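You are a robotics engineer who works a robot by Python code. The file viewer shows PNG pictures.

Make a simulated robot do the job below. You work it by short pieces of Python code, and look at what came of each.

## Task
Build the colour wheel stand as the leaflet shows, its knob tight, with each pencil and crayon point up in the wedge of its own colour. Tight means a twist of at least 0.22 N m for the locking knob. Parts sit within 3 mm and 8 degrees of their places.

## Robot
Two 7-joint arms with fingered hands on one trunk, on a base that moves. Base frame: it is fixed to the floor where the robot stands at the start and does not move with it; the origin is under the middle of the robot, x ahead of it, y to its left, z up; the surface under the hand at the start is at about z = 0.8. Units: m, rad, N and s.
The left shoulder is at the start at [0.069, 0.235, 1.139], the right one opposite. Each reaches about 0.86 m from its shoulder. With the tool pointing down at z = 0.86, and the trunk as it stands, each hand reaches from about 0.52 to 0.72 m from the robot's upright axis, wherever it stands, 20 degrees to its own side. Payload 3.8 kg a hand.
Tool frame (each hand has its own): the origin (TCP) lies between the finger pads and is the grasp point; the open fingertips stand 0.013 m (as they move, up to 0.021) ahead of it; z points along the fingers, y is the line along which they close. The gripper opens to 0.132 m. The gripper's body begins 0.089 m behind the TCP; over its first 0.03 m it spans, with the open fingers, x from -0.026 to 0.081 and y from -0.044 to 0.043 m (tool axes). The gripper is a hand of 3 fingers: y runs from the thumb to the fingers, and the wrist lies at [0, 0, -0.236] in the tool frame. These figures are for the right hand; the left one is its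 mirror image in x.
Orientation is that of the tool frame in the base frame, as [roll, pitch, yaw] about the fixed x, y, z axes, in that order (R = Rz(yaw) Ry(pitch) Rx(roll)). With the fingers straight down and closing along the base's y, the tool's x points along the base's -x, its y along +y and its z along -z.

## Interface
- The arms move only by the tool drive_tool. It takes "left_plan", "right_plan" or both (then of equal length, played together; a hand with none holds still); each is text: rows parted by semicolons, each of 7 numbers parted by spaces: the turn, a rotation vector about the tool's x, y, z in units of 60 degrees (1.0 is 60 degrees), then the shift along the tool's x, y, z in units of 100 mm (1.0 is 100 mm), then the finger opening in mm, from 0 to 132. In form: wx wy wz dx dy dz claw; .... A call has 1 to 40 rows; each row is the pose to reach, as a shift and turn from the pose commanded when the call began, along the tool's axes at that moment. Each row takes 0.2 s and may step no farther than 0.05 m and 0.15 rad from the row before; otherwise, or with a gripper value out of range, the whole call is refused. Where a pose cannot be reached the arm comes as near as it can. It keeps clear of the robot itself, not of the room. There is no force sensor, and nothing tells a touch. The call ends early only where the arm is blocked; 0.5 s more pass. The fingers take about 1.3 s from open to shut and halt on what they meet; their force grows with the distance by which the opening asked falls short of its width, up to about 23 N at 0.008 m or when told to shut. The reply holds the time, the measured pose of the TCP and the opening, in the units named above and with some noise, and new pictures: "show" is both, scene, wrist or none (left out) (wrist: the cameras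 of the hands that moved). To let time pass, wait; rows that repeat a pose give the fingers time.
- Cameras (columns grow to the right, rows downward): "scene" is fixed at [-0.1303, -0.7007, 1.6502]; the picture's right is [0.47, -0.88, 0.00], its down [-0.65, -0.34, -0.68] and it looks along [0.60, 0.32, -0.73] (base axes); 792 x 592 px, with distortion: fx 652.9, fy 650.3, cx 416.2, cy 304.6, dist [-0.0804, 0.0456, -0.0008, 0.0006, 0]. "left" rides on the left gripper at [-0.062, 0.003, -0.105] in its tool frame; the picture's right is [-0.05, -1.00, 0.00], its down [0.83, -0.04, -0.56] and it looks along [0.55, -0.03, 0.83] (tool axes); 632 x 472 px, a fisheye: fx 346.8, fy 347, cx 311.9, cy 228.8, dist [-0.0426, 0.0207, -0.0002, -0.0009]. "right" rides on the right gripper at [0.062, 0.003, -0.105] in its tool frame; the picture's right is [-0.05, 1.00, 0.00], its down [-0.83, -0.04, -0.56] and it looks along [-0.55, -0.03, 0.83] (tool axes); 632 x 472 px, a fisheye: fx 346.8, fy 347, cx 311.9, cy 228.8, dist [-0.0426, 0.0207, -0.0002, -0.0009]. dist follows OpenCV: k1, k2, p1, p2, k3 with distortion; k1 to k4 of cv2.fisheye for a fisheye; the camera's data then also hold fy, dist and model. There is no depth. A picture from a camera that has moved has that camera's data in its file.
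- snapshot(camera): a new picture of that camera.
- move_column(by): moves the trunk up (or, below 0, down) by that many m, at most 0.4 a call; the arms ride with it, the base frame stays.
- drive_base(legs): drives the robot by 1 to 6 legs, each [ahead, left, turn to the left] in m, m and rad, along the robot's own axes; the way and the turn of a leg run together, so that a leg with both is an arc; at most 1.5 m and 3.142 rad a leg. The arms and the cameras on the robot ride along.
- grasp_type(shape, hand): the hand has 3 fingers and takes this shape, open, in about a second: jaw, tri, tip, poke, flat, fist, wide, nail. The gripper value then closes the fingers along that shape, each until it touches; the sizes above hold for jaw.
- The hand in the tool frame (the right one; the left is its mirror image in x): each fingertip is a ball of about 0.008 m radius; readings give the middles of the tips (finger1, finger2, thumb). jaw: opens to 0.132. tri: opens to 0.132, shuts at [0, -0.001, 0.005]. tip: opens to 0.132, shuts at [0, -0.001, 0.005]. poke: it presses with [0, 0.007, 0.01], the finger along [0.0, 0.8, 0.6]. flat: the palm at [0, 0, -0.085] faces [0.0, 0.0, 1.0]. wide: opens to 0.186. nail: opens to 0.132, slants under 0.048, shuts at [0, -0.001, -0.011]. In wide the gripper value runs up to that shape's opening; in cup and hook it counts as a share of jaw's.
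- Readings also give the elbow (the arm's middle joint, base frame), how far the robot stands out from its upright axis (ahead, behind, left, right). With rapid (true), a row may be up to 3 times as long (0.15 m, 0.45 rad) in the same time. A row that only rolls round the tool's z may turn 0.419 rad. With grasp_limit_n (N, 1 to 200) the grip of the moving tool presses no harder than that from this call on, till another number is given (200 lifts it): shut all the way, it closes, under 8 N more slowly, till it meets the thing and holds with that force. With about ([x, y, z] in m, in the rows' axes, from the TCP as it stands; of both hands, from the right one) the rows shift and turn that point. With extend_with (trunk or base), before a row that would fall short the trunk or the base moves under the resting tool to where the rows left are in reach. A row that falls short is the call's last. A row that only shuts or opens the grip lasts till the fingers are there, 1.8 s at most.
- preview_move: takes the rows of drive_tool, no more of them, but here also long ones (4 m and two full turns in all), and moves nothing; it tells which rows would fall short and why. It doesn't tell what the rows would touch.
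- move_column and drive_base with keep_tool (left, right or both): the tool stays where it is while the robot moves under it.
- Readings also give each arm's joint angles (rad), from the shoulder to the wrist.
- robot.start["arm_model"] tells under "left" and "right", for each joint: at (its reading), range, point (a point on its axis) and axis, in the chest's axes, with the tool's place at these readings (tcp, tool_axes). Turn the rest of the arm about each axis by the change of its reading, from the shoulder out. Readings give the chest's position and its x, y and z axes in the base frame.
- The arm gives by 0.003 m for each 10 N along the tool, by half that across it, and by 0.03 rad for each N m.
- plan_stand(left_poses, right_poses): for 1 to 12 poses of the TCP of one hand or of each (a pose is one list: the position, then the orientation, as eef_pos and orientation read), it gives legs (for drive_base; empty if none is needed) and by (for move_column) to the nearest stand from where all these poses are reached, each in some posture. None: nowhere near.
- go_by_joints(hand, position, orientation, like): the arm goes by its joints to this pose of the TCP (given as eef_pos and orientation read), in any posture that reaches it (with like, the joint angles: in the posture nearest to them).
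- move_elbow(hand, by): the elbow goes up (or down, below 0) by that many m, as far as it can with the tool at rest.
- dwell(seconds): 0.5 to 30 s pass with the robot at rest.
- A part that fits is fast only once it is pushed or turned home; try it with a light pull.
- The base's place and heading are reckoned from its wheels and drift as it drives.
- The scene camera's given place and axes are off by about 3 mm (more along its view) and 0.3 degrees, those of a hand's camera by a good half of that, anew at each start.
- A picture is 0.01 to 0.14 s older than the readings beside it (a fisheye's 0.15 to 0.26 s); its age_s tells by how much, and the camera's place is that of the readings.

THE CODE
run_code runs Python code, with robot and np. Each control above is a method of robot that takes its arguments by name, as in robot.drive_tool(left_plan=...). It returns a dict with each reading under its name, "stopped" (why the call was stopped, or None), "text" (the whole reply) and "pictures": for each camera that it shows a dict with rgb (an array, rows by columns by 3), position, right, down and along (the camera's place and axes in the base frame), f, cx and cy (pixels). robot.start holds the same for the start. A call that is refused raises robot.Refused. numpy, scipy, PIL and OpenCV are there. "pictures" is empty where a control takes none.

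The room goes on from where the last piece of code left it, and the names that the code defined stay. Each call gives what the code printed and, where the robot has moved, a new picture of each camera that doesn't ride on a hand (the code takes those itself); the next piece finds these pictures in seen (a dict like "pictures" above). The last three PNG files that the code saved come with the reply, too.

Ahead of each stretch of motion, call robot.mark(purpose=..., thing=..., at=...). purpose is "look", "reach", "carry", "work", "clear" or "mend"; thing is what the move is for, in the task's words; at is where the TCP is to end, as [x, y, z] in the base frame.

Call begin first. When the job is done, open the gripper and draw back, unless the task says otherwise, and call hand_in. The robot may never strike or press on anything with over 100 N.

Request:
begin()

```text
The code runs in /workdir/runs/start0.
clock: 0.0
left_eef_pos: [0.4317, -0.0792, 1.0534]
left_orientation: [-3.141, -0.001, -3.141]
left_grip_width: 0.1318
left_shape: jaw
left_fingertips: [[-0.0118, 0.0745, 0.0047], [0.0119, 0.074, 0.0047], [0.0004, -0.075, 0.0035]]
left_joint angles: [1.969, 0.36, -0.86, 1.452, -1.576, 2.004, -0.051]
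left_elbow: [0.3886, 0.1868, 1.17]
right_eef_pos: [0.2581, -0.3561, 1.0994]
right_orientation: [-3.139, -0.001, 3.14]
right_grip_width: 0.1322
right_shape: jaw
right_fingertips: [[0.012, 0.0742, 0.0039], [-0.0121, 0.0739, 0.0048], [-0.0003, -0.0746, 0.0041]]
right_joint angles: [0.028, 1.751, 1.079, 2.238, -0.925, 2.009, 2.52]
right_elbow: [0.0848, -0.5581, 1.1963]
trunk travel left (down, up): [-0.424, 0.058]
robot x, y, heading: [0.0003, -0.0018, -0.006]
stands out: [0.519, 0.28, 0.305, 0.625]
chest position: [0.0233, 0.0005, 1.1267]
chest axes: [[0.9385, 0.0, -0.3452], [0.0, 1.0, 0.0], [0.3452, 0.0, 0.9385]]
at 0 s; pictures: scene
```

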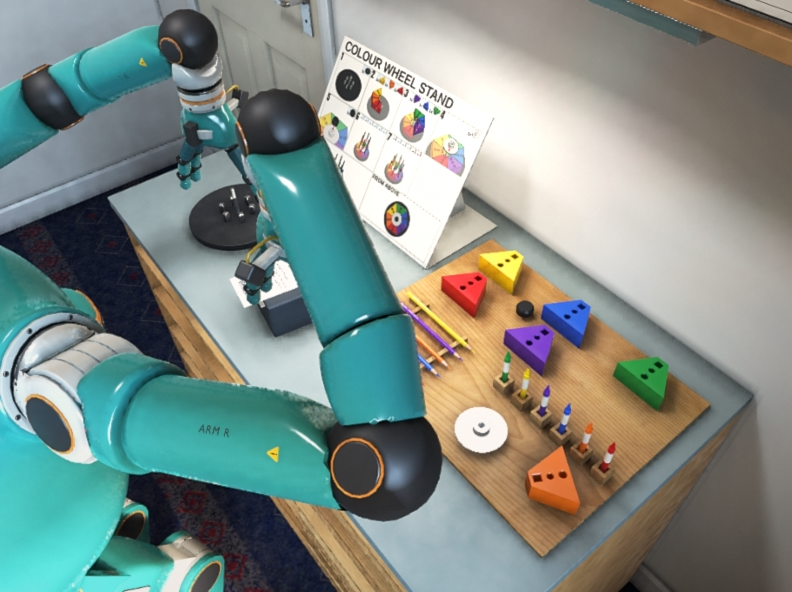

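```python
import numpy as np, cv2
from PIL import Image
print(robot.start.keys())
for k,v in robot.start.items():
    if k not in ('pictures','text'): print(k, v)
P={}
for c in ['scene','left','right']:
    r=robot.snapshot(camera=c)
    p=r['pictures'][c]; P[c]=p
    print({k:v for k,v in p.items() if k!='rgb'})
    Image.fromarray(p['rgb']).resize((p['rgb'].shape[1]*2,p['rgb'].shape[0]*2),Image.LANCZOS).save(c+'0.png')
print(r['text'])
```

```text
dict_keys(['stopped', 'text', 'clock', 'left_eef_pos', 'left_orientation', 'left_grip_width', 'left_shape', 'left_fingertips', 'left_joint angles', 'left_elbow', 'right_eef_pos', 'right_orientation', 'right_grip_width', 'right_shape', 'right_fingertips', 'right_joint angles', 'right_elbow', 'trunk travel left (down, up)', 'robot x, y, heading', 'stands out', 'chest position', 'chest axes', 'pictures', 'arm_model'])
stopped None
clock 0.0
left_eef_pos [0.4317, -0.0792, 1.0534]
left_orientation [-3.141, -0.001, -3.141]
left_grip_width 0.1318
left_shape jaw
left_fingertips [[-0.0118, 0.0745, 0.0047], [0.0119, 0.074, 0.0047], [0.0004, -0.075, 0.0035]]
left_joint angles [1.969, 0.36, -0.86, 1.452, -1.576, 2.004, -0.051]
left_elbow [0.3886, 0.1868, 1.17]
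right_eef_pos [0.2581, -0.3561, 1.0994]
right_orientation [-3.139, -0.001, 3.14]
right_grip_width 0.1322
right_shape jaw
right_fingertips [[0.012, 0.0742, 0.0039], [-0.0121, 0.0739, 0.0048], [-0.0003, -0.0746, 0.0041]]
right_joint angles [0.028, 1.751, 1.079, 2.238, -0.925, 2.009, 2.52]
right_elbow [0.0848, -0.5581, 1.1963]
trunk travel left (down, up) [-0.424, 0.058]
robot x, y, heading [0.0003, -0.0018, -0.006]
stands out [0.519, 0.28, 0.305, 0.625]
chest position [0.0233, 0.0005, 1.1267]
chest axes [[0.9385, 0.0, -0.3452], [0.0, 1.0, 0.0], [0.3452, 0.0, 0.9385]]
arm_model {'left': {'at': [1.96821, 0.35919, -0.86097, 1.45264, -1.57568, 2.00364, -0.05114], 'range': [[-1.15192, 2.96706], [-0.40143, 2.56563], [-2.56563, 2.56563], [0.03491, 2.51327], [-2.86234, 2.86234], [-2.00713, 2.00713], [-3.00197, 3.00197]], 'point': [[0.02, 0.1739, 0.0], [0.0388, 0.2345, 0.027], [0.1278, 0.229, 0.0644], [0.3293, 0.1891, 0.1625], [0.3475, 0.1043, 0.2116], [0.3271, -0.0792, 0.2946], [0.346, -0.0792, 0.243]], 'axis': [[0.0, -0.9553, -0.2955], [-0.387, -0.2725, 0.8809], [-0.9205, 0.0577, -0.3866], [0.3291, -0.4193, -0.8461], [0.1009, 0.9065, -0.4099], [0.9373, 0.0515, 0.3447], [-0.3451, 0.0001, 0.9386]], 'slides': [False, False, False, False, False, False, False], 'tcp': [0.4086, -0.0792, 0.0728], 'tool_axes': [[-0.9386, -0.0003, -0.3451], [-0.0003, 1.0, -0.0002], [0.3451, -0.0001, -0.9386]]}, 'right': {'at': [0.02758, 1.75091, 1.07861, 2.23838, -0.92468, 2.008, 2.51938], 'range': [[-1.15192, 2.96706], [-0.40143, 2.56563], [-2.56563, 2.56563], [0.03491, 2.51327], [-2.86234, 2.86234], [-2.00713, 2.00713], [-3.00197, 3.00197]], 'point': [[0.02, -0.1739, 0.0], [0.0206, -0.2429, 0.0], [0.0209, -0.3381, 0.0173], [0.0349, -0.5553, 0.0838], [0.0765, -0.5051, 0.1592], [0.1473, -0.3562, 0.2765],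 [0.1663, -0.3562, 0.2249]], 'axis': [[0.0, -0.9553, 0.2955], [-0.9996, -0.0082, -0.0263], [0.0033, -0.9838, 0.1792], [-0.8939, 0.0774, 0.4415], [0.35, 0.736, 0.5795], [-0.7618, 0.5836, -0.2811], [0.3456, -0.0009, -0.9384]], 'slides': [False, False, False, False, False, False, False], 'tcp': [0.229, -0.3564, 0.0547], 'tool_axes': [[-0.9384, 0.001, -0.3456], [0.0013, 1.0, -0.0005], [0.3456, -0.0009, -0.9384]]}}
{'position': array([-0.1303, -0.7007,  1.6502]), 'right': array([ 0.4698, -0.8828,  0.    ]), 'down': array([-0.6476, -0.3446, -0.6796]), 'along': array([ 0.6   ,  0.3193, -0.7336]), 'f': 652.9, 'cx': 416.2, 'cy': 304.6, 'fy': 650.3, 'dist': array([-0.0804,  0.0456, -0.0008,  0.0006,  0.    ]), 'model': 'radial', 'age_s': 0.063}
{'position': array([ 0.4929, -0.0755,  1.1588]), 'right': array([ 5.370e-02, -9.985e-01,  1.000e-04]), 'down': array([-0.8297, -0.0445,  0.5565]), 'along': array([-0.5558, -0.03  , -0.8308]), 'f': 346.8, 'cx': 311.9, 'cy': 228.8, 'fy': 347.0, 'dist': array([-0.0426,  0.0207, -0.0002, -0.0009]), 'model': 'fisheye', 'age_s': 0.245}
{'position': array([ 0.1948, -0.3537,  1.2047]), 'right': array([ 0.0523,  0.9986, -0.001 ]), 'down': array([ 0.8305, -0.0429,  0.5554]), 'along': array([ 0.5546, -0.0299, -0.8316]), 'f': 346.8, 'cx': 311.9, 'cy': 228.8, 'fy': 347.0, 'dist': array([-0.0426,  0.0207, -0.0002, -0.0009]), 'model': 'fisheye', 'age_s': 0.176}
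taken
at 0 s; pictures: scene0.png, left0.png, right0.png
```

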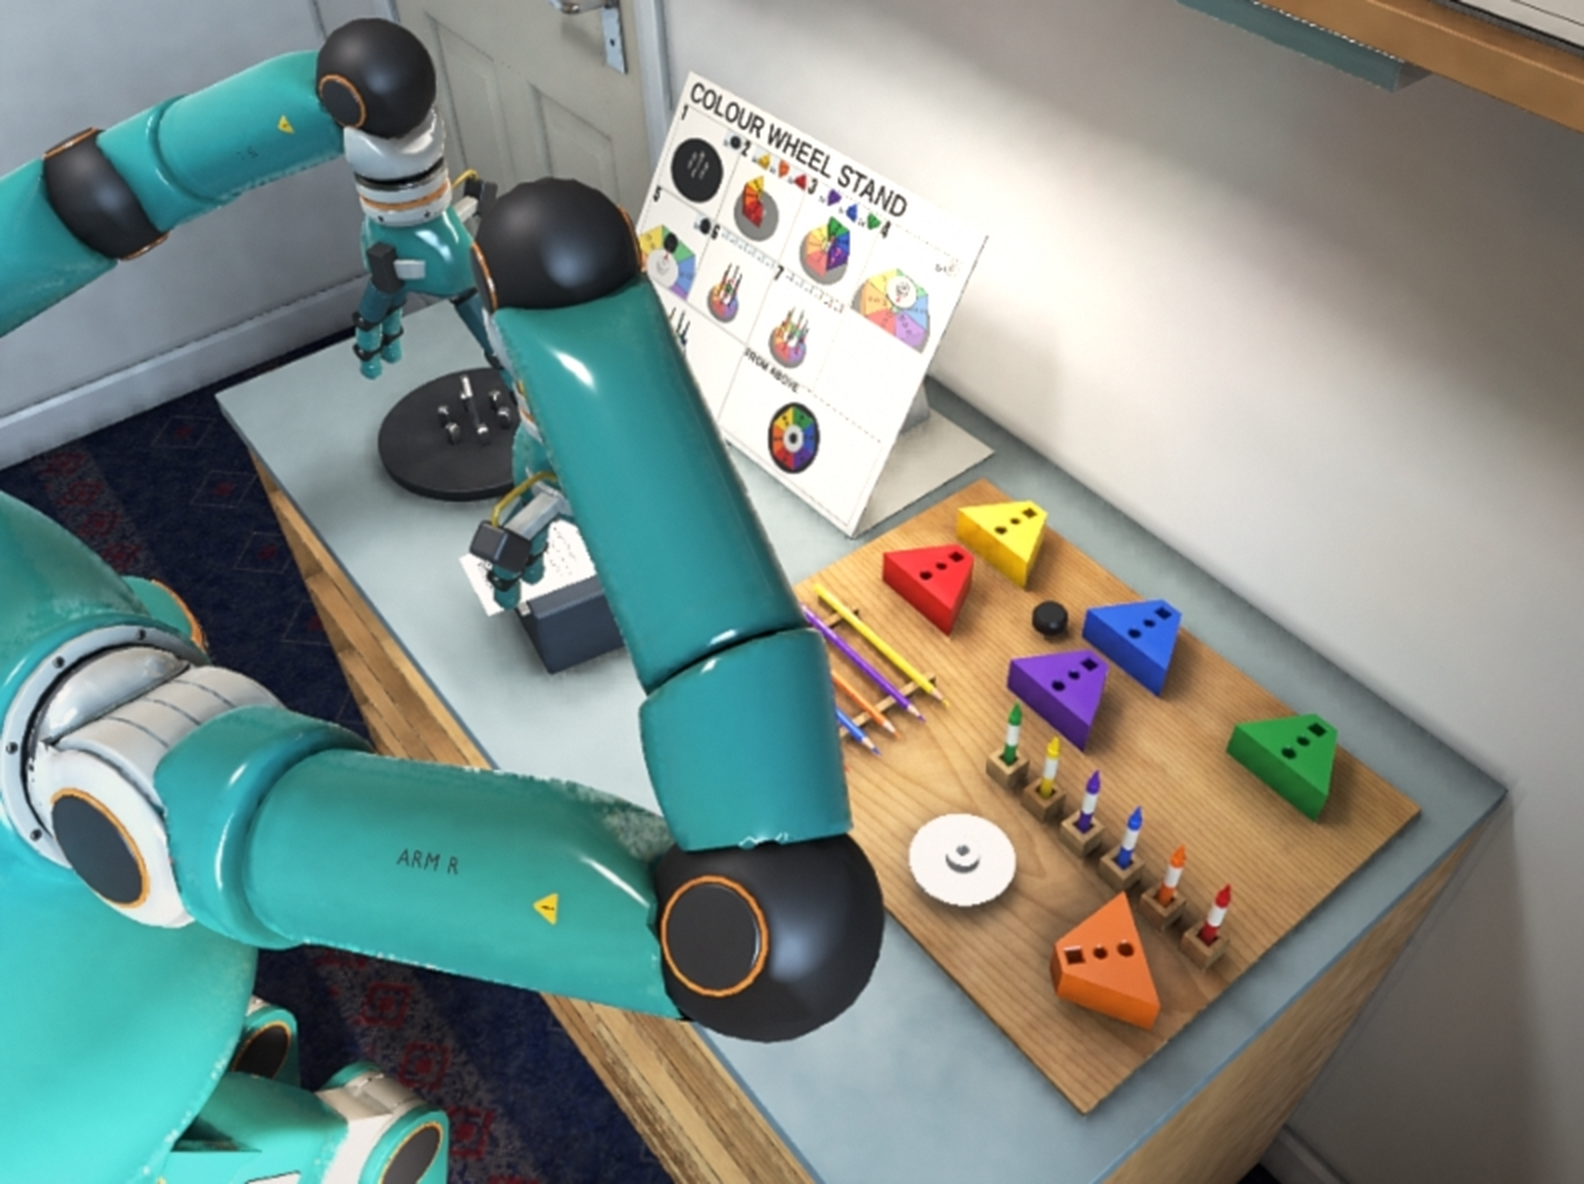

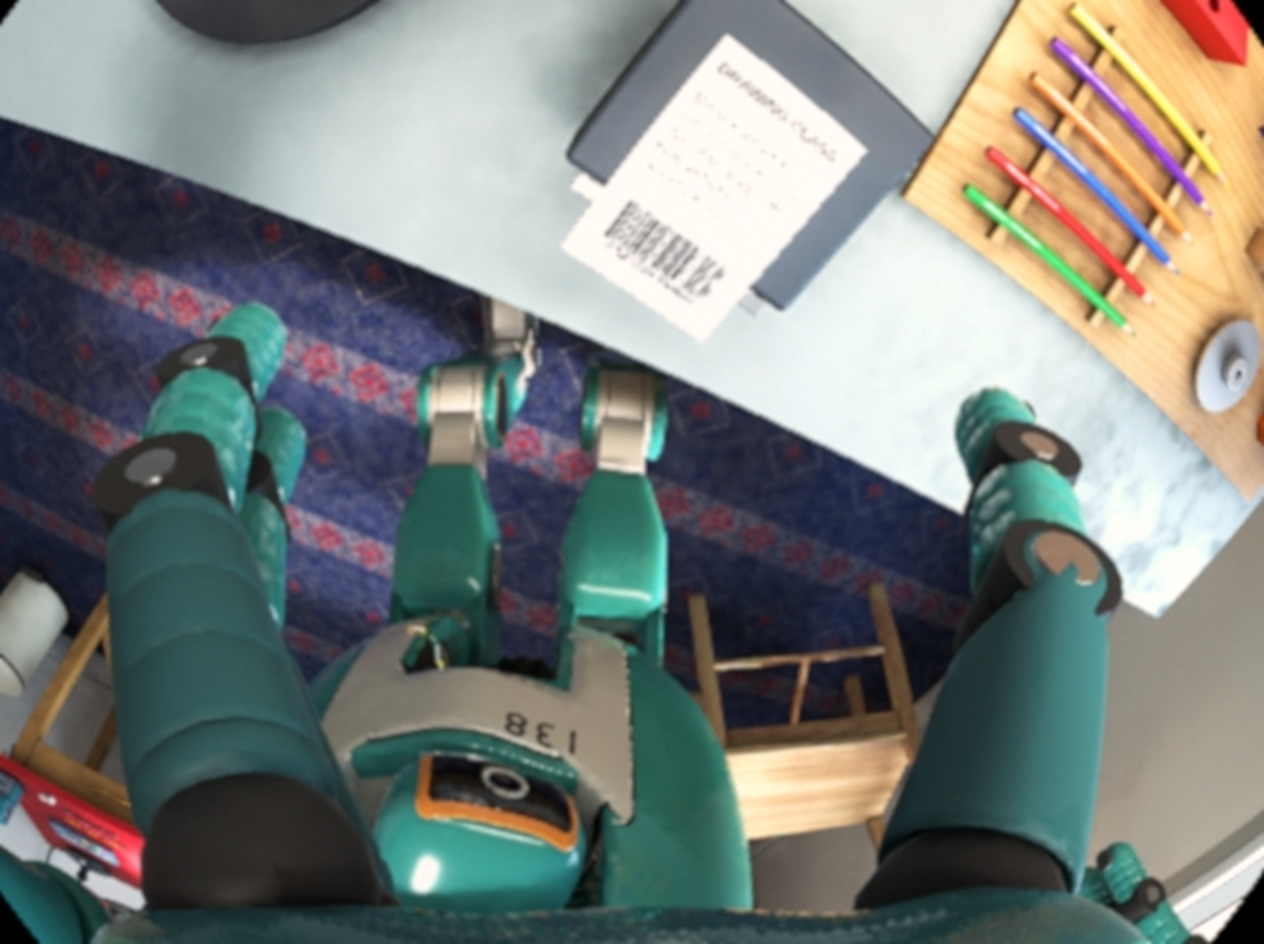

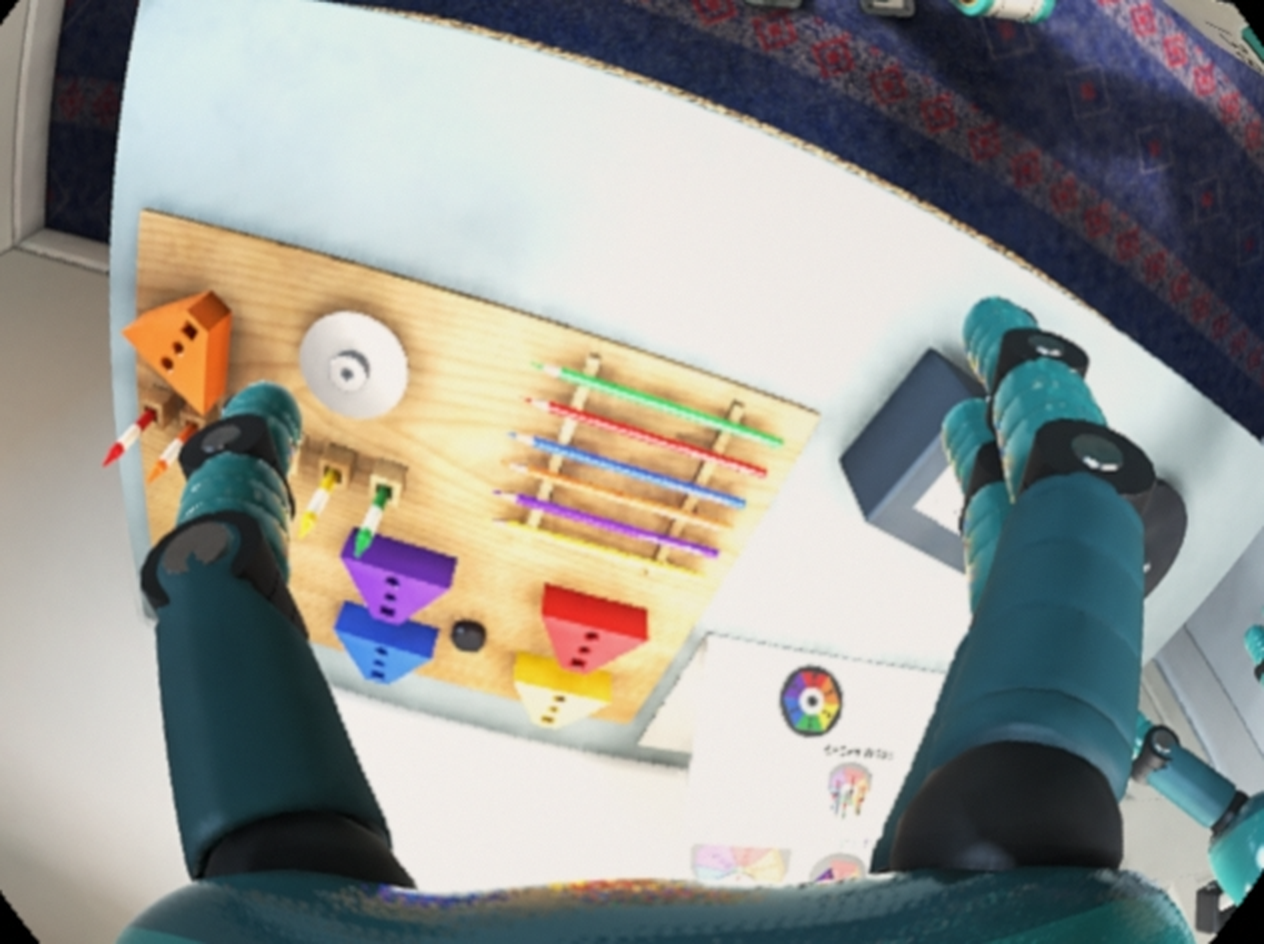

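```python
def avg(cam,n=6):
    ims=[]; 
    for i in range(n):
        p=robot.snapshot(camera=cam)['pictures'][cam]; ims.append(p['rgb'].astype(float))
    p=dict(p); p['rgb']=np.clip(np.mean(ims,0)+.5,0,255).astype(np.uint8); return p
def crop(p,x0,y0,x1,y1,s,name,grid=0):
    im=p['rgb'] if isinstance(p,dict) else p
    c=im[y0:y1,x0:x1]
    c=cv2.resize(c,None,fx=s,fy=s,interpolation=cv2.INTER_CUBIC)
    c=np.ascontiguousarray(c)
    if grid:
        for x in range((x0//grid+1)*grid,x1,grid):
            X=int((x-x0+.5)*s); cv2.line(c,(X,0),(X,8),(255,0,255),1); cv2.putText(c,str(x),(X-12,20),0,0.4,(255,0,255),1)
        for y in range((y0//grid+1)*grid,y1,grid):
            Y=int((y-y0+.5)*s); cv2.line(c,(0,Y),(8,Y),(255,0,255),1); cv2.putText(c,str(y),(10,Y+4),0,0.4,(255,0,255),1)
    Image.fromarray(c).save(name)
S0=avg('scene',8); R0=avg('right',6); L0=avg('left',6)
crop(S0,310,25,510,275,6,'a.png',20)
crop(S0,390,230,720,570,4,'b.png',20)
crop(S0,180,160,330,350,6,'c.png',20)
print(robot.snapshot(camera='scene')['text'])
```

```text
taken
at 0 s; pictures: a.png, b.png, c.png
```

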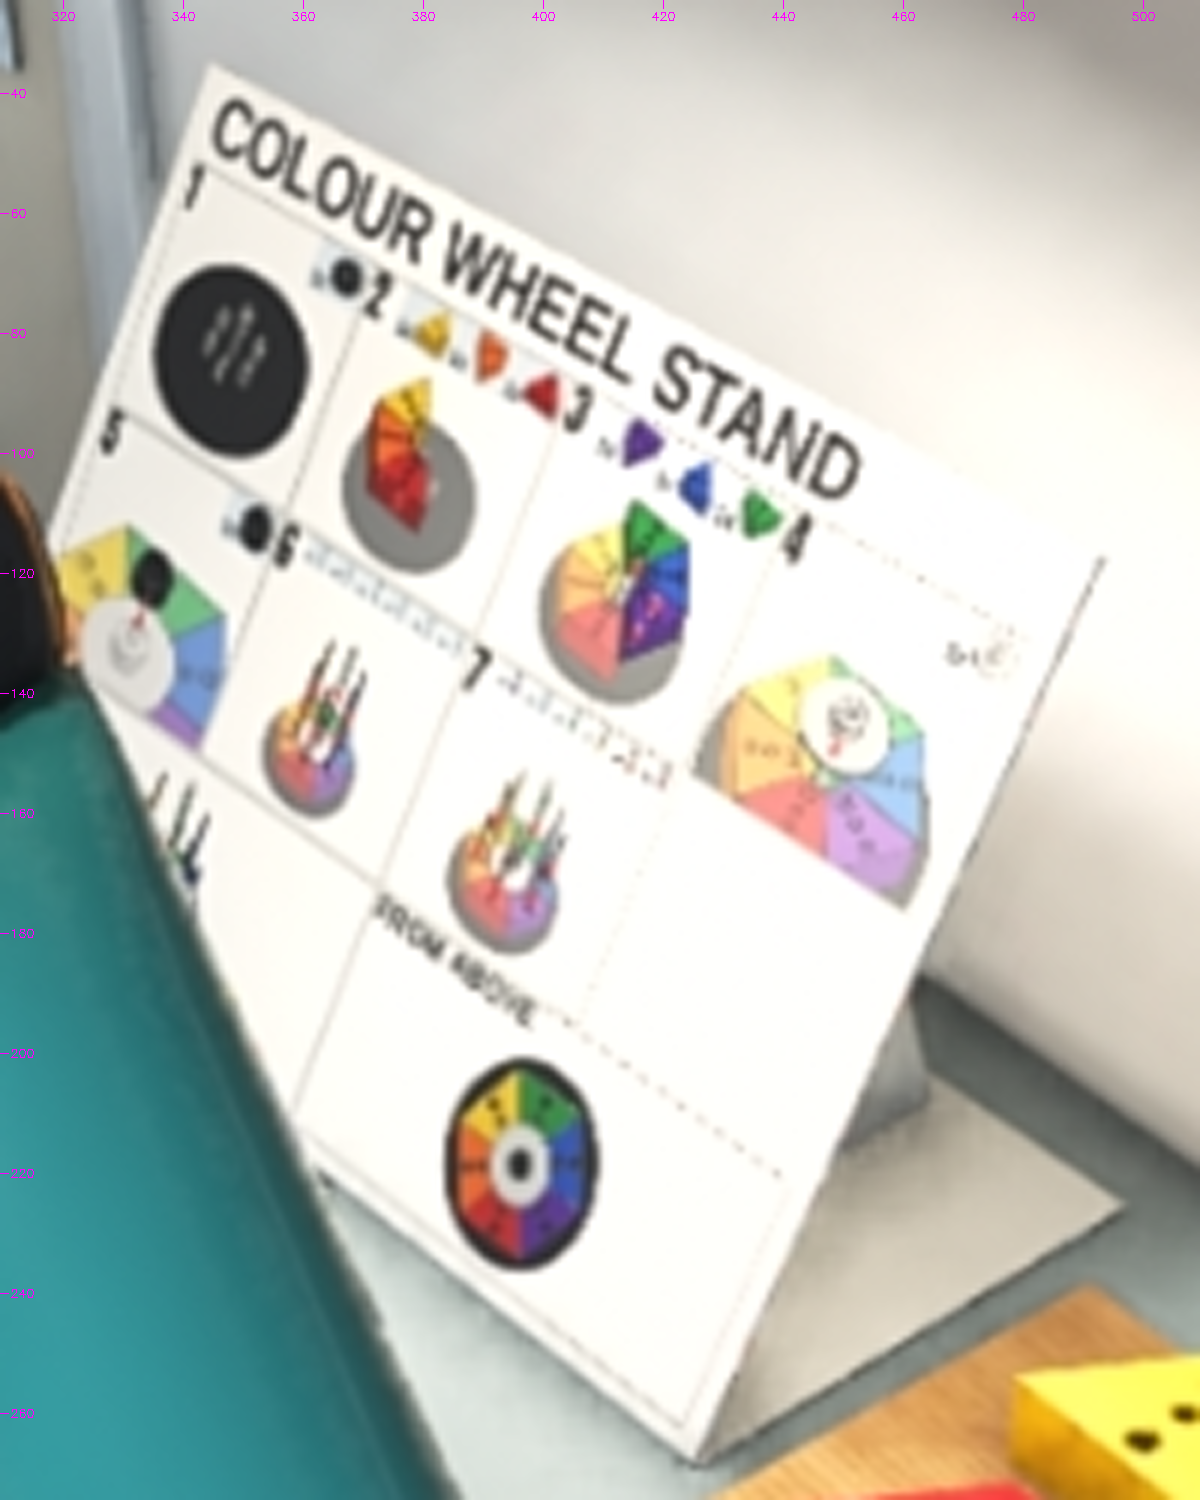

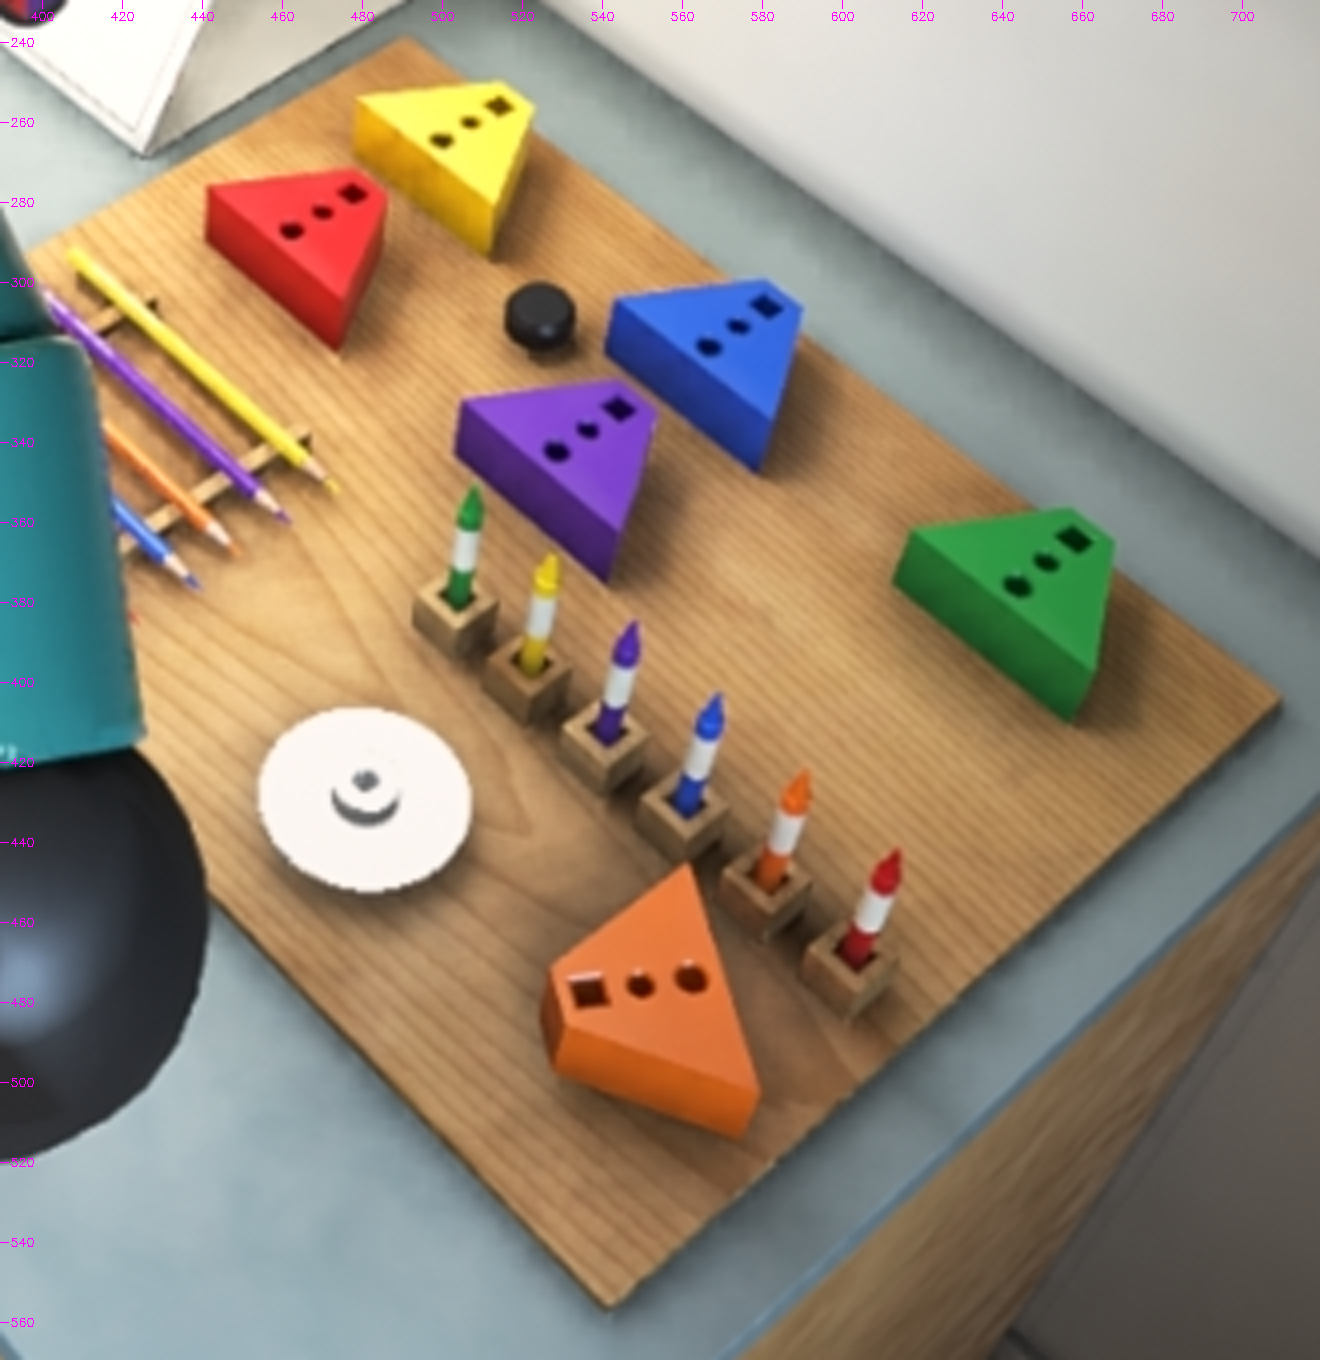

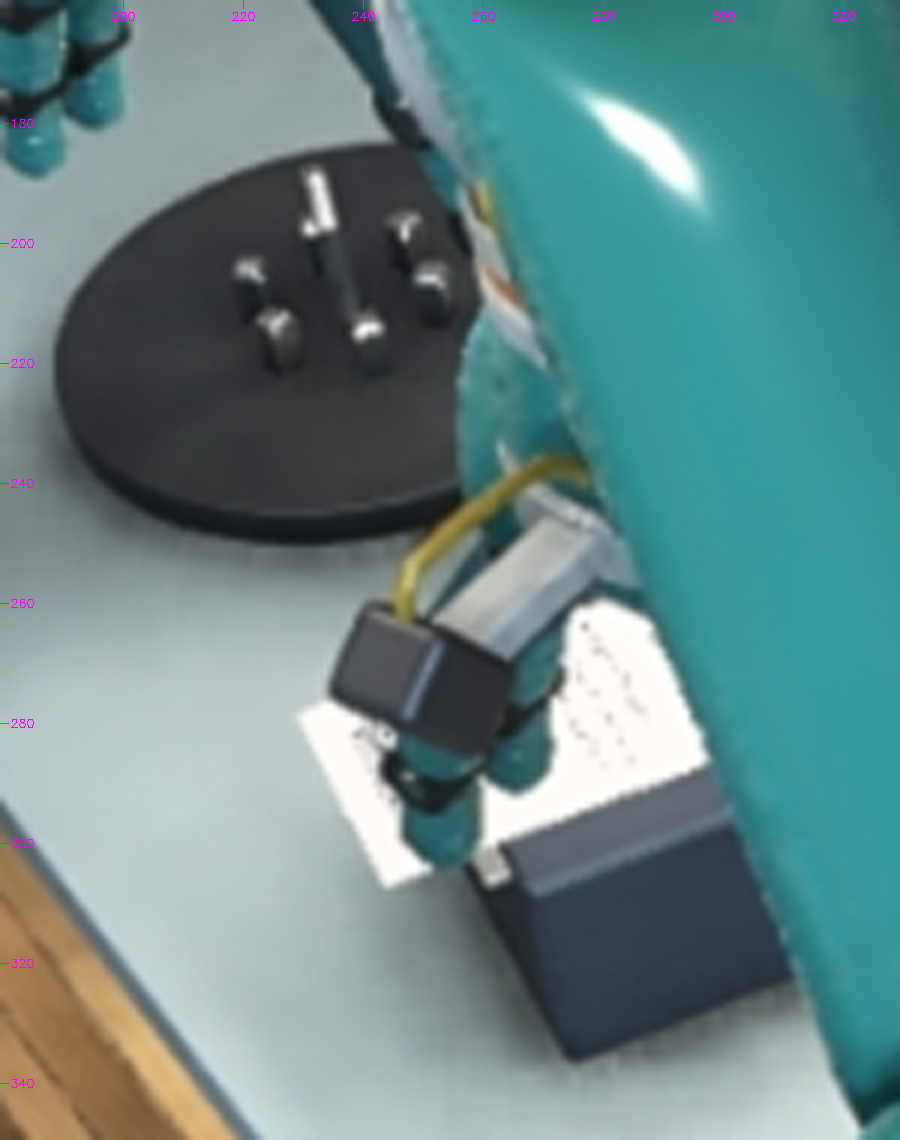

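```python
from scipy.spatial.transform import Rotation as Rot
from scipy.optimize import least_squares
np.set_printoptions(precision=4,suppress=True,linewidth=150)
def camR(p):
    M=np.array([p['right'],p['down'],p['along']],float).T
    U,_,Vt=np.linalg.svd(M); return U@Vt
def proj(p,X):
    X=np.asarray(X,float); sh=X.shape[:-1]; Xc=(X.reshape(-1,3)-p['position'])@camR(p)
    d=p['dist']
    if p['model']=='fisheye':
        r=np.hypot(Xc[:,0],Xc[:,1]); th=np.arctan2(r,Xc[:,2]); t2=th*th
        td=th*(1+d[0]*t2+d[1]*t2**2+d[2]*t2**3+d[3]*t2**4); s=td/np.maximum(r,1e-12)
        x=Xc[:,0]*s; y=Xc[:,1]*s
    else:
        a=Xc[:,0]/Xc[:,2]; b=Xc[:,1]/Xc[:,2]; r2=a*a+b*b; k=1+d[0]*r2+d[1]*r2**2+d[4]*r2**3
        x=a*k+2*d[2]*a*b+d[3]*(r2+2*a*a); y=b*k+d[2]*(r2+2*b*b)+2*d[3]*a*b
    return np.stack([p['f']*x+p['cx'],p['fy']*y+p['cy']],-1).reshape(sh+(2,))
def ray(p,uv):
    uv=np.asarray(uv,float).reshape(-1,2); d=p['dist']
    if p['model']=='fisheye':
        x=(uv[:,0]-p['cx'])/p['f']; y=(uv[:,1]-p['cy'])/p['fy']; td=np.hypot(x,y); th=td.copy()
        for i in range(20):
            t2=th*th; th=td/(1+d[0]*t2+d[1]*t2**2+d[2]*t2**3+d[3]*t2**4)
        s=np.sin(th)/np.maximum(td,1e-12); v=np.stack([x*s,y*s,np.cos(th)],-1)
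    else:
        K=np.array([[p['f'],0,p['cx']],[0,p['fy'],p['cy']],[0,0,1]])
        n=cv2.undistortPoints(uv.reshape(-1,1,2),K,np.array(d)).reshape(-1,2)
        v=np.c_[n,np.ones(len(n))]; v/=np.linalg.norm(v,axis=1,keepdims=True)
    return v@camR(p).T
def onz(p,uv,z):
    d=ray(p,uv); t=(z-p['position'][2])/d[:,2]; r=p['position']+d*t[:,None]
    return r[0] if len(r)==1 else r
def tri(obs):
    A=np.zeros((3,3)); b=np.zeros(3)
    for p,uv in obs:
        d=ray(p,uv)[0]; M=np.eye(3)-np.outer(d,d); A+=M; b+=M@p['position']
    X=np.linalg.solve(A,b)
    return X,[np.round(proj(p,X)-np.array(uv),1) for p,uv in obs]
def ortho(p,cx,cy,z,hw,hh=None,res=0.0005,name=None,grid=0.02):
    # picture up = +x, picture left = +y
    hh=hh or hw
    W=int(2*hw/res); H=int(2*hh/res)
    ys=cy+hw-(np.arange(W)+.5)*res; xs=cx+hh-(np.arange(H)+.5)*res
    Y,X=np.meshgrid(ys,xs); uv=proj(p,np.stack([X,Y,np.full_like(X,z)],-1)).astype(np.float32)
    im=cv2.remap(p['rgb'],uv[...,0],uv[...,1],cv2.INTER_CUBIC)
    if grid:
        for k in range(int(np.ceil((cy-hw)/grid)),int(np.floor((cy+hw)/grid))+1):
            c=int((cy+hw-k*grid)/res); cv2.line(im,(c,0),(c,8),(255,0,255),1); cv2.putText(im,'%d'%round(k*grid*1000),(c-14,20),0,0.38,(255,0,255),1)
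        for k in range(int(np.ceil((cx-hh)/grid)),int(np.floor((cx+hh)/grid))+1):
            r=int((cx+hh-k*grid)/res); cv2.line(im,(0,r),(8,r),(255,0,255),1); cv2.putText(im,'%d'%round(k*grid*1000),(10,r+4),0,0.38,(255,0,255),1)
    if name: Image.fromarray(im).save(name)
    return im
# board corner, wedge corners
print('board near-right corner',tri([(S0,(541.5,555)),(R0,(71.5,104.5))]))
print('board near-left corner',tri([(L0,(452,97)),(R0,(409,206))]))
print('orange holes',tri([(S0,(536.3,477.3)),(R0,(94.5,165))]),tri([(S0,(561.8,474)),(R0,(83.5,181))]))
print('purple',tri([(S0,(543.8,331.5)),(R0,(193.5,307.5))]),tri([(S0,(528.3,342)),(R0,(196,290.5))]))
print('red',tri([(S0,(477.5,277.3)),(R0,(289,333))]),tri([(S0,(462,287)),(R0,(295.5,317.5))]))
print('cap',tri([(S0,(481,424.3)),(R0,(173,186.5))]))
print('knob',tri([(S0,(524.3,306.5)),(R0,(234,318))]))
print('red crayon tip',tri([(S0,(613.5,442)),(R0,(52,232.5))]))
print('green crayon tip',tri([(S0,(508,351)),(R0,(179.5,277.5))]))
print('purple pencil tip',tri([(S0,(462,359.5)),(R0,(246,246)),(L0,(605.5,108))]))
crop(R0,40,130,420,380,4,'a.png',20)
crop(L0,430,0,632,250,5,'b.png',20)
ortho(S0,0.5,-0.2,0.81,0.55,0.35,0.0008,'c.png',0.05);
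```

```text
board near-right corner (array([ 0.2392, -0.6894,  0.8053]), [array([-0.6,  0.7]), array([-0.2,  0.8])])
board near-left corner (array([ 0.4342, -0.2321,  0.7998]), [array([-0.3,  0.2]), array([-0.2,  0.2])])
orange holes (array([ 0.3212, -0.6449,  0.8442]), [array([-0.2,  0.3]), array([-0.1,  0.4])]) (array([ 0.3419, -0.674 ,  0.8439]), [array([-0.3,  0.5]), array([-0.1,  0.6])])
purple (array([ 0.5722, -0.5613,  0.8468]), [array([ 0.1, -0.5]), array([-0.1, -0.5])]) (array([ 0.5387, -0.5473,  0.8451]), [array([-0.2,  0.6]), array([0.1, 0.7])])
red (array([ 0.6356, -0.4145,  0.846 ]), [array([ 0. , -0.1]), array([-0. , -0.1])]) (array([ 0.6016, -0.4006,  0.8438]), [array([-0. ,  0.7]), array([0.2, 0.7])])
cap (array([ 0.3707, -0.5409,  0.8318]), [array([-0.4,  0.5]), array([-0.1,  0.7])])
knob (array([ 0.6268, -0.5084,  0.823 ]), [array([-0.2,  1.3]), array([0.3, 1.3])])
red crayon tip (array([ 0.3873, -0.721 ,  0.8981]), [array([-0.1,  0.2]), array([-0. ,  0.2])])
green crayon tip (array([ 0.4667, -0.5366,  0.8961]), [array([-0.1,  0.3]), array([0. , 0.3])])
purple pencil tip (array([ 0.4759, -0.4608,  0.8189]), [array([-0.4,  0.6]), array([ 0.4, -0.3]), array([ 1.1, -0.4])])
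at 0 s; pictures: a.png, b.png, c.png
```

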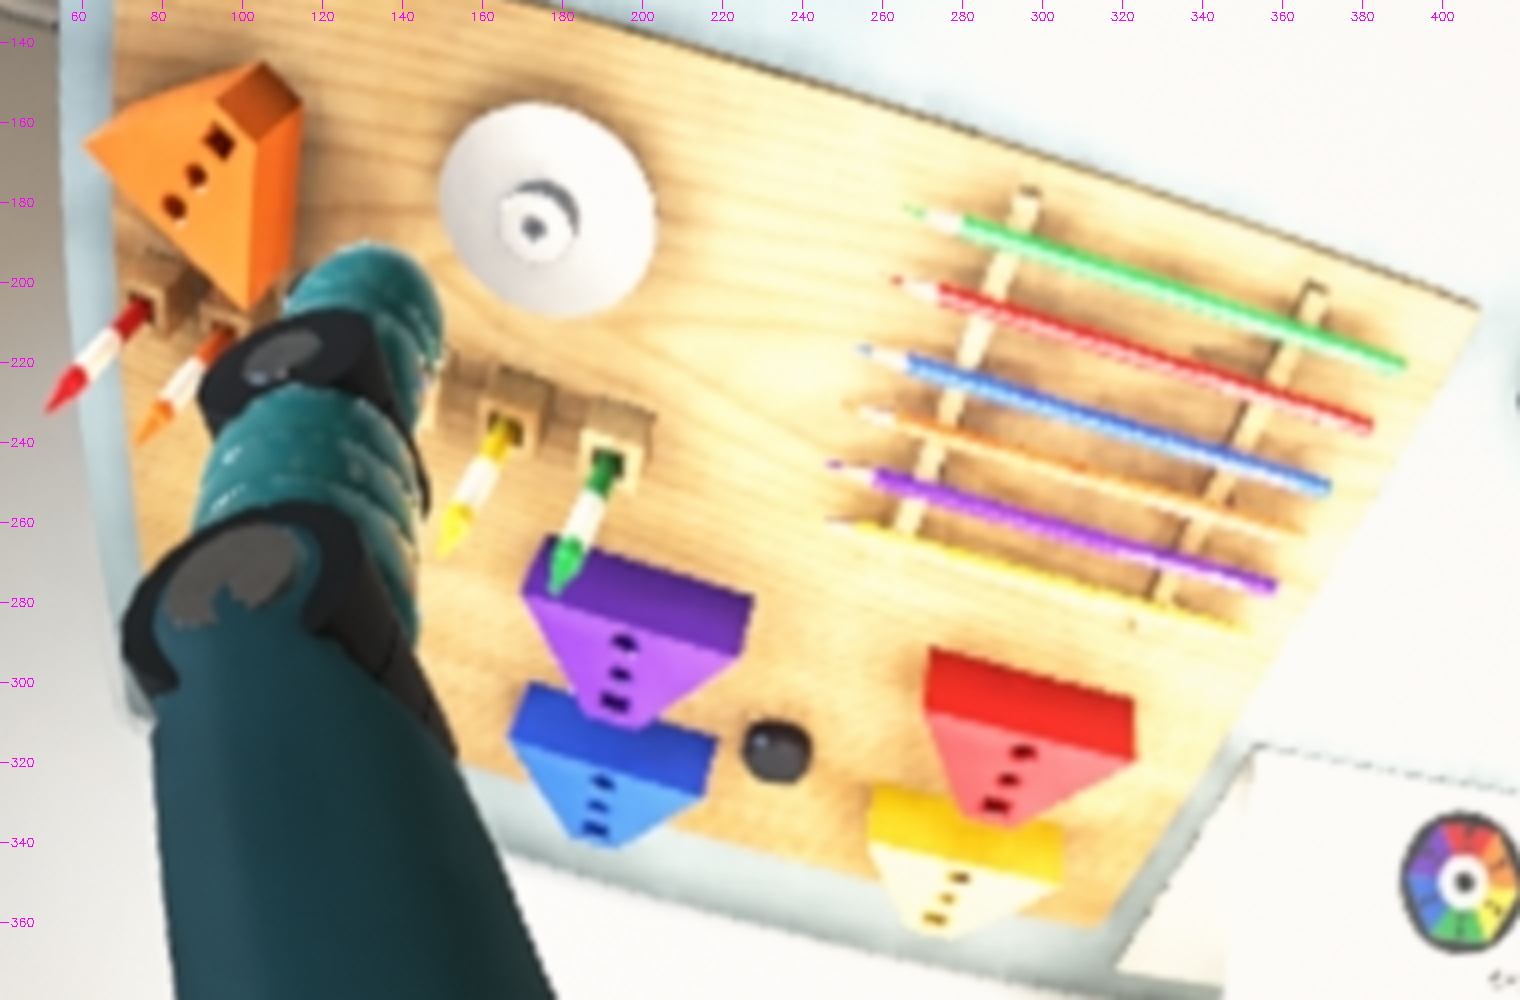

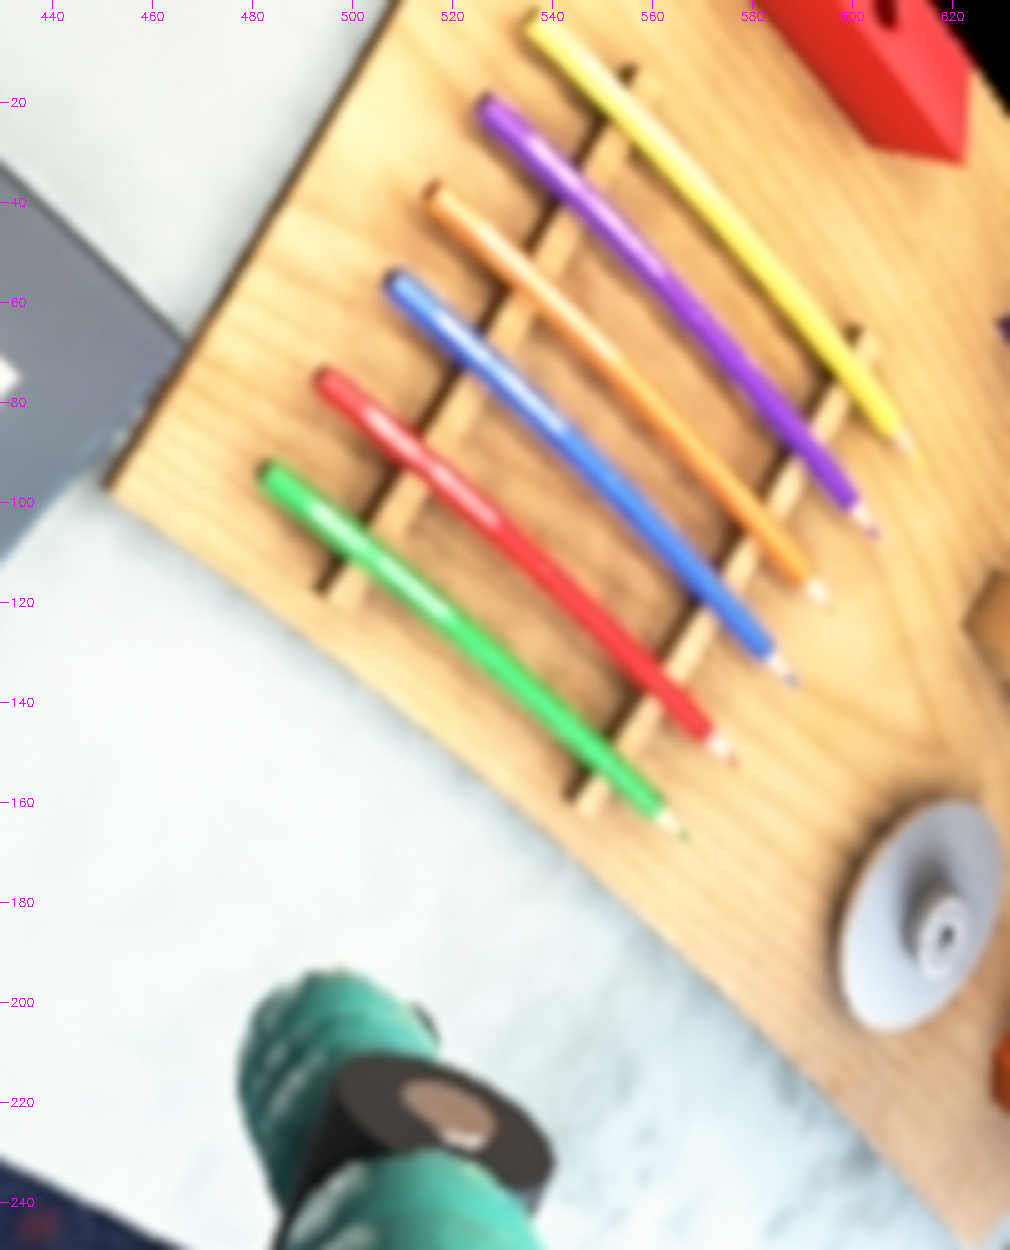

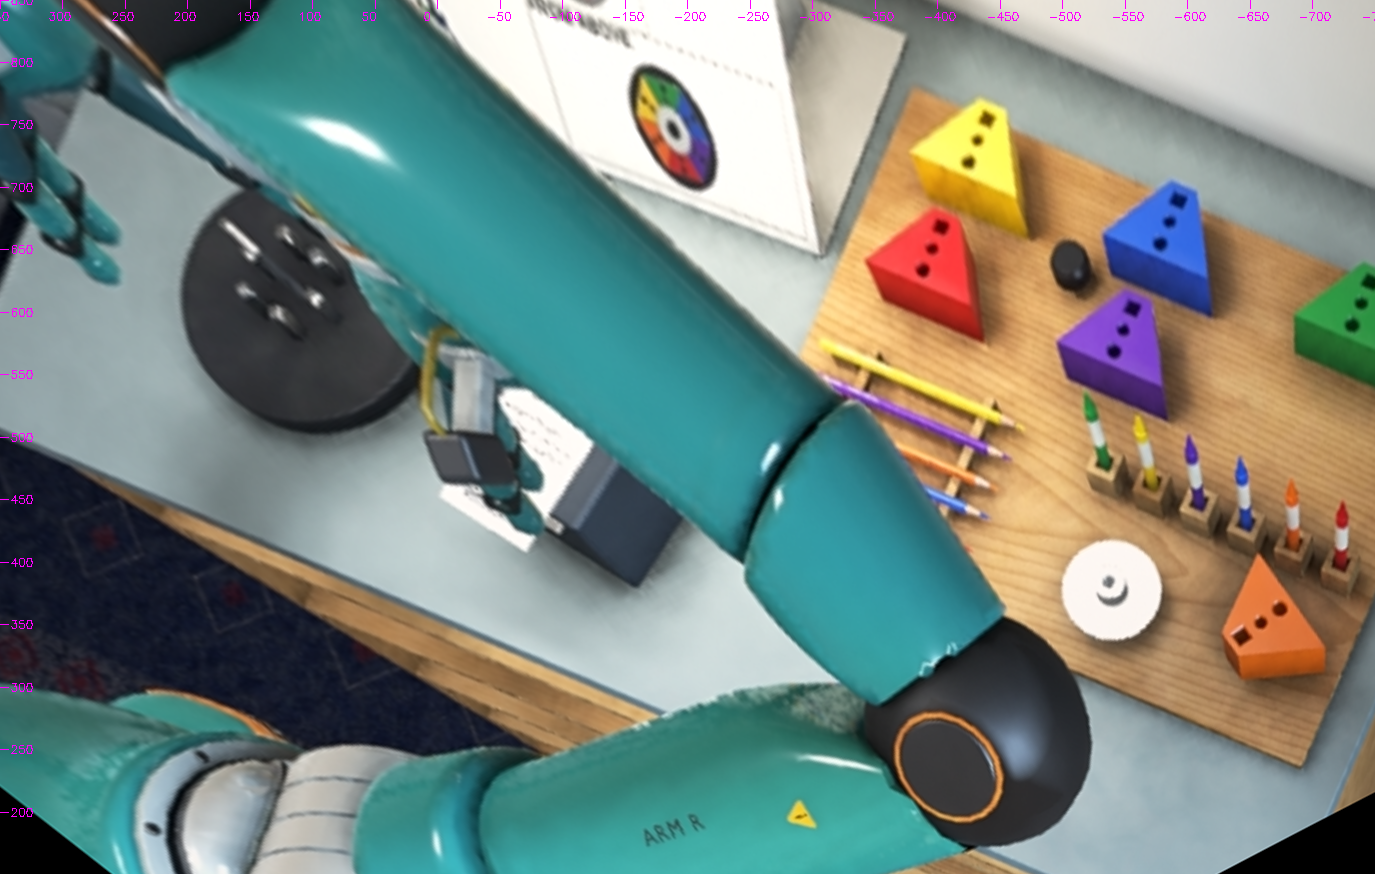

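```python
ortho(S0,0.52,-0.58,0.845,0.25,0.25,0.0004,'a.png',0.02);
# leaflet rectified
src=np.float32([[344,35],[493.5,117.5],[426,268.5],[0,0]])
A=onz(S0,(426,268.5),0.80); print('leaflet lower right',A)
A2=onz(S0,(364,221),0.80); print(A2)
ev=(A2-A); ev/=np.linalg.norm(ev); print(ev,np.degrees(np.arctan2(ev[0],ev[1])))
# upper right corner: on ray, in plane through A normal ev
d=ray(S0,(493.5,117.5))[0]; t=((A-S0['position'])@ev)/(d@ev); B=S0['position']+t*d; print('upper right',B)
eu=B-A; H=np.linalg.norm(eu); eu/=H; n=np.cross(ev,eu)
d=ray(S0,(344,35))[0]; t=((A-S0['position'])@n)/(d@n); C=S0['position']+t*d; print('upper left',C,H)
LEAF=(A,ev,eu,H,(C-B)@ev)
def leaf(p,name,res=0.0003):
    A,ev,eu,H,W=LEAF
    a,b=np.meshgrid(np.arange(W+.01,-.01,-res),np.arange(H+.01,-.01,-res))
    uv=proj(p,A+a[...,None]*ev+b[...,None]*eu).astype(np.float32)
    Image.fromarray(cv2.remap(p['rgb'],uv[...,0],uv[...,1],cv2.INTER_CUBIC)).save(name)
leaf(S0,'b.png')
ortho(S0,0.6,0.1,0.83,0.12,0.12,0.0003,'c.png',0.02);
```

```text
leaflet lower right [ 0.6553 -0.3034  0.8   ]
[ 0.7194 -0.1291  0.8   ]
[0.3453 0.9385 0.    ] 20.201223952791885
upper right [ 0.7971 -0.3556  1.0601]
upper left [0.9433 0.0371 1.0628] 0.30076875540574355
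at 0 s; pictures: a.png, b.png, c.png
```

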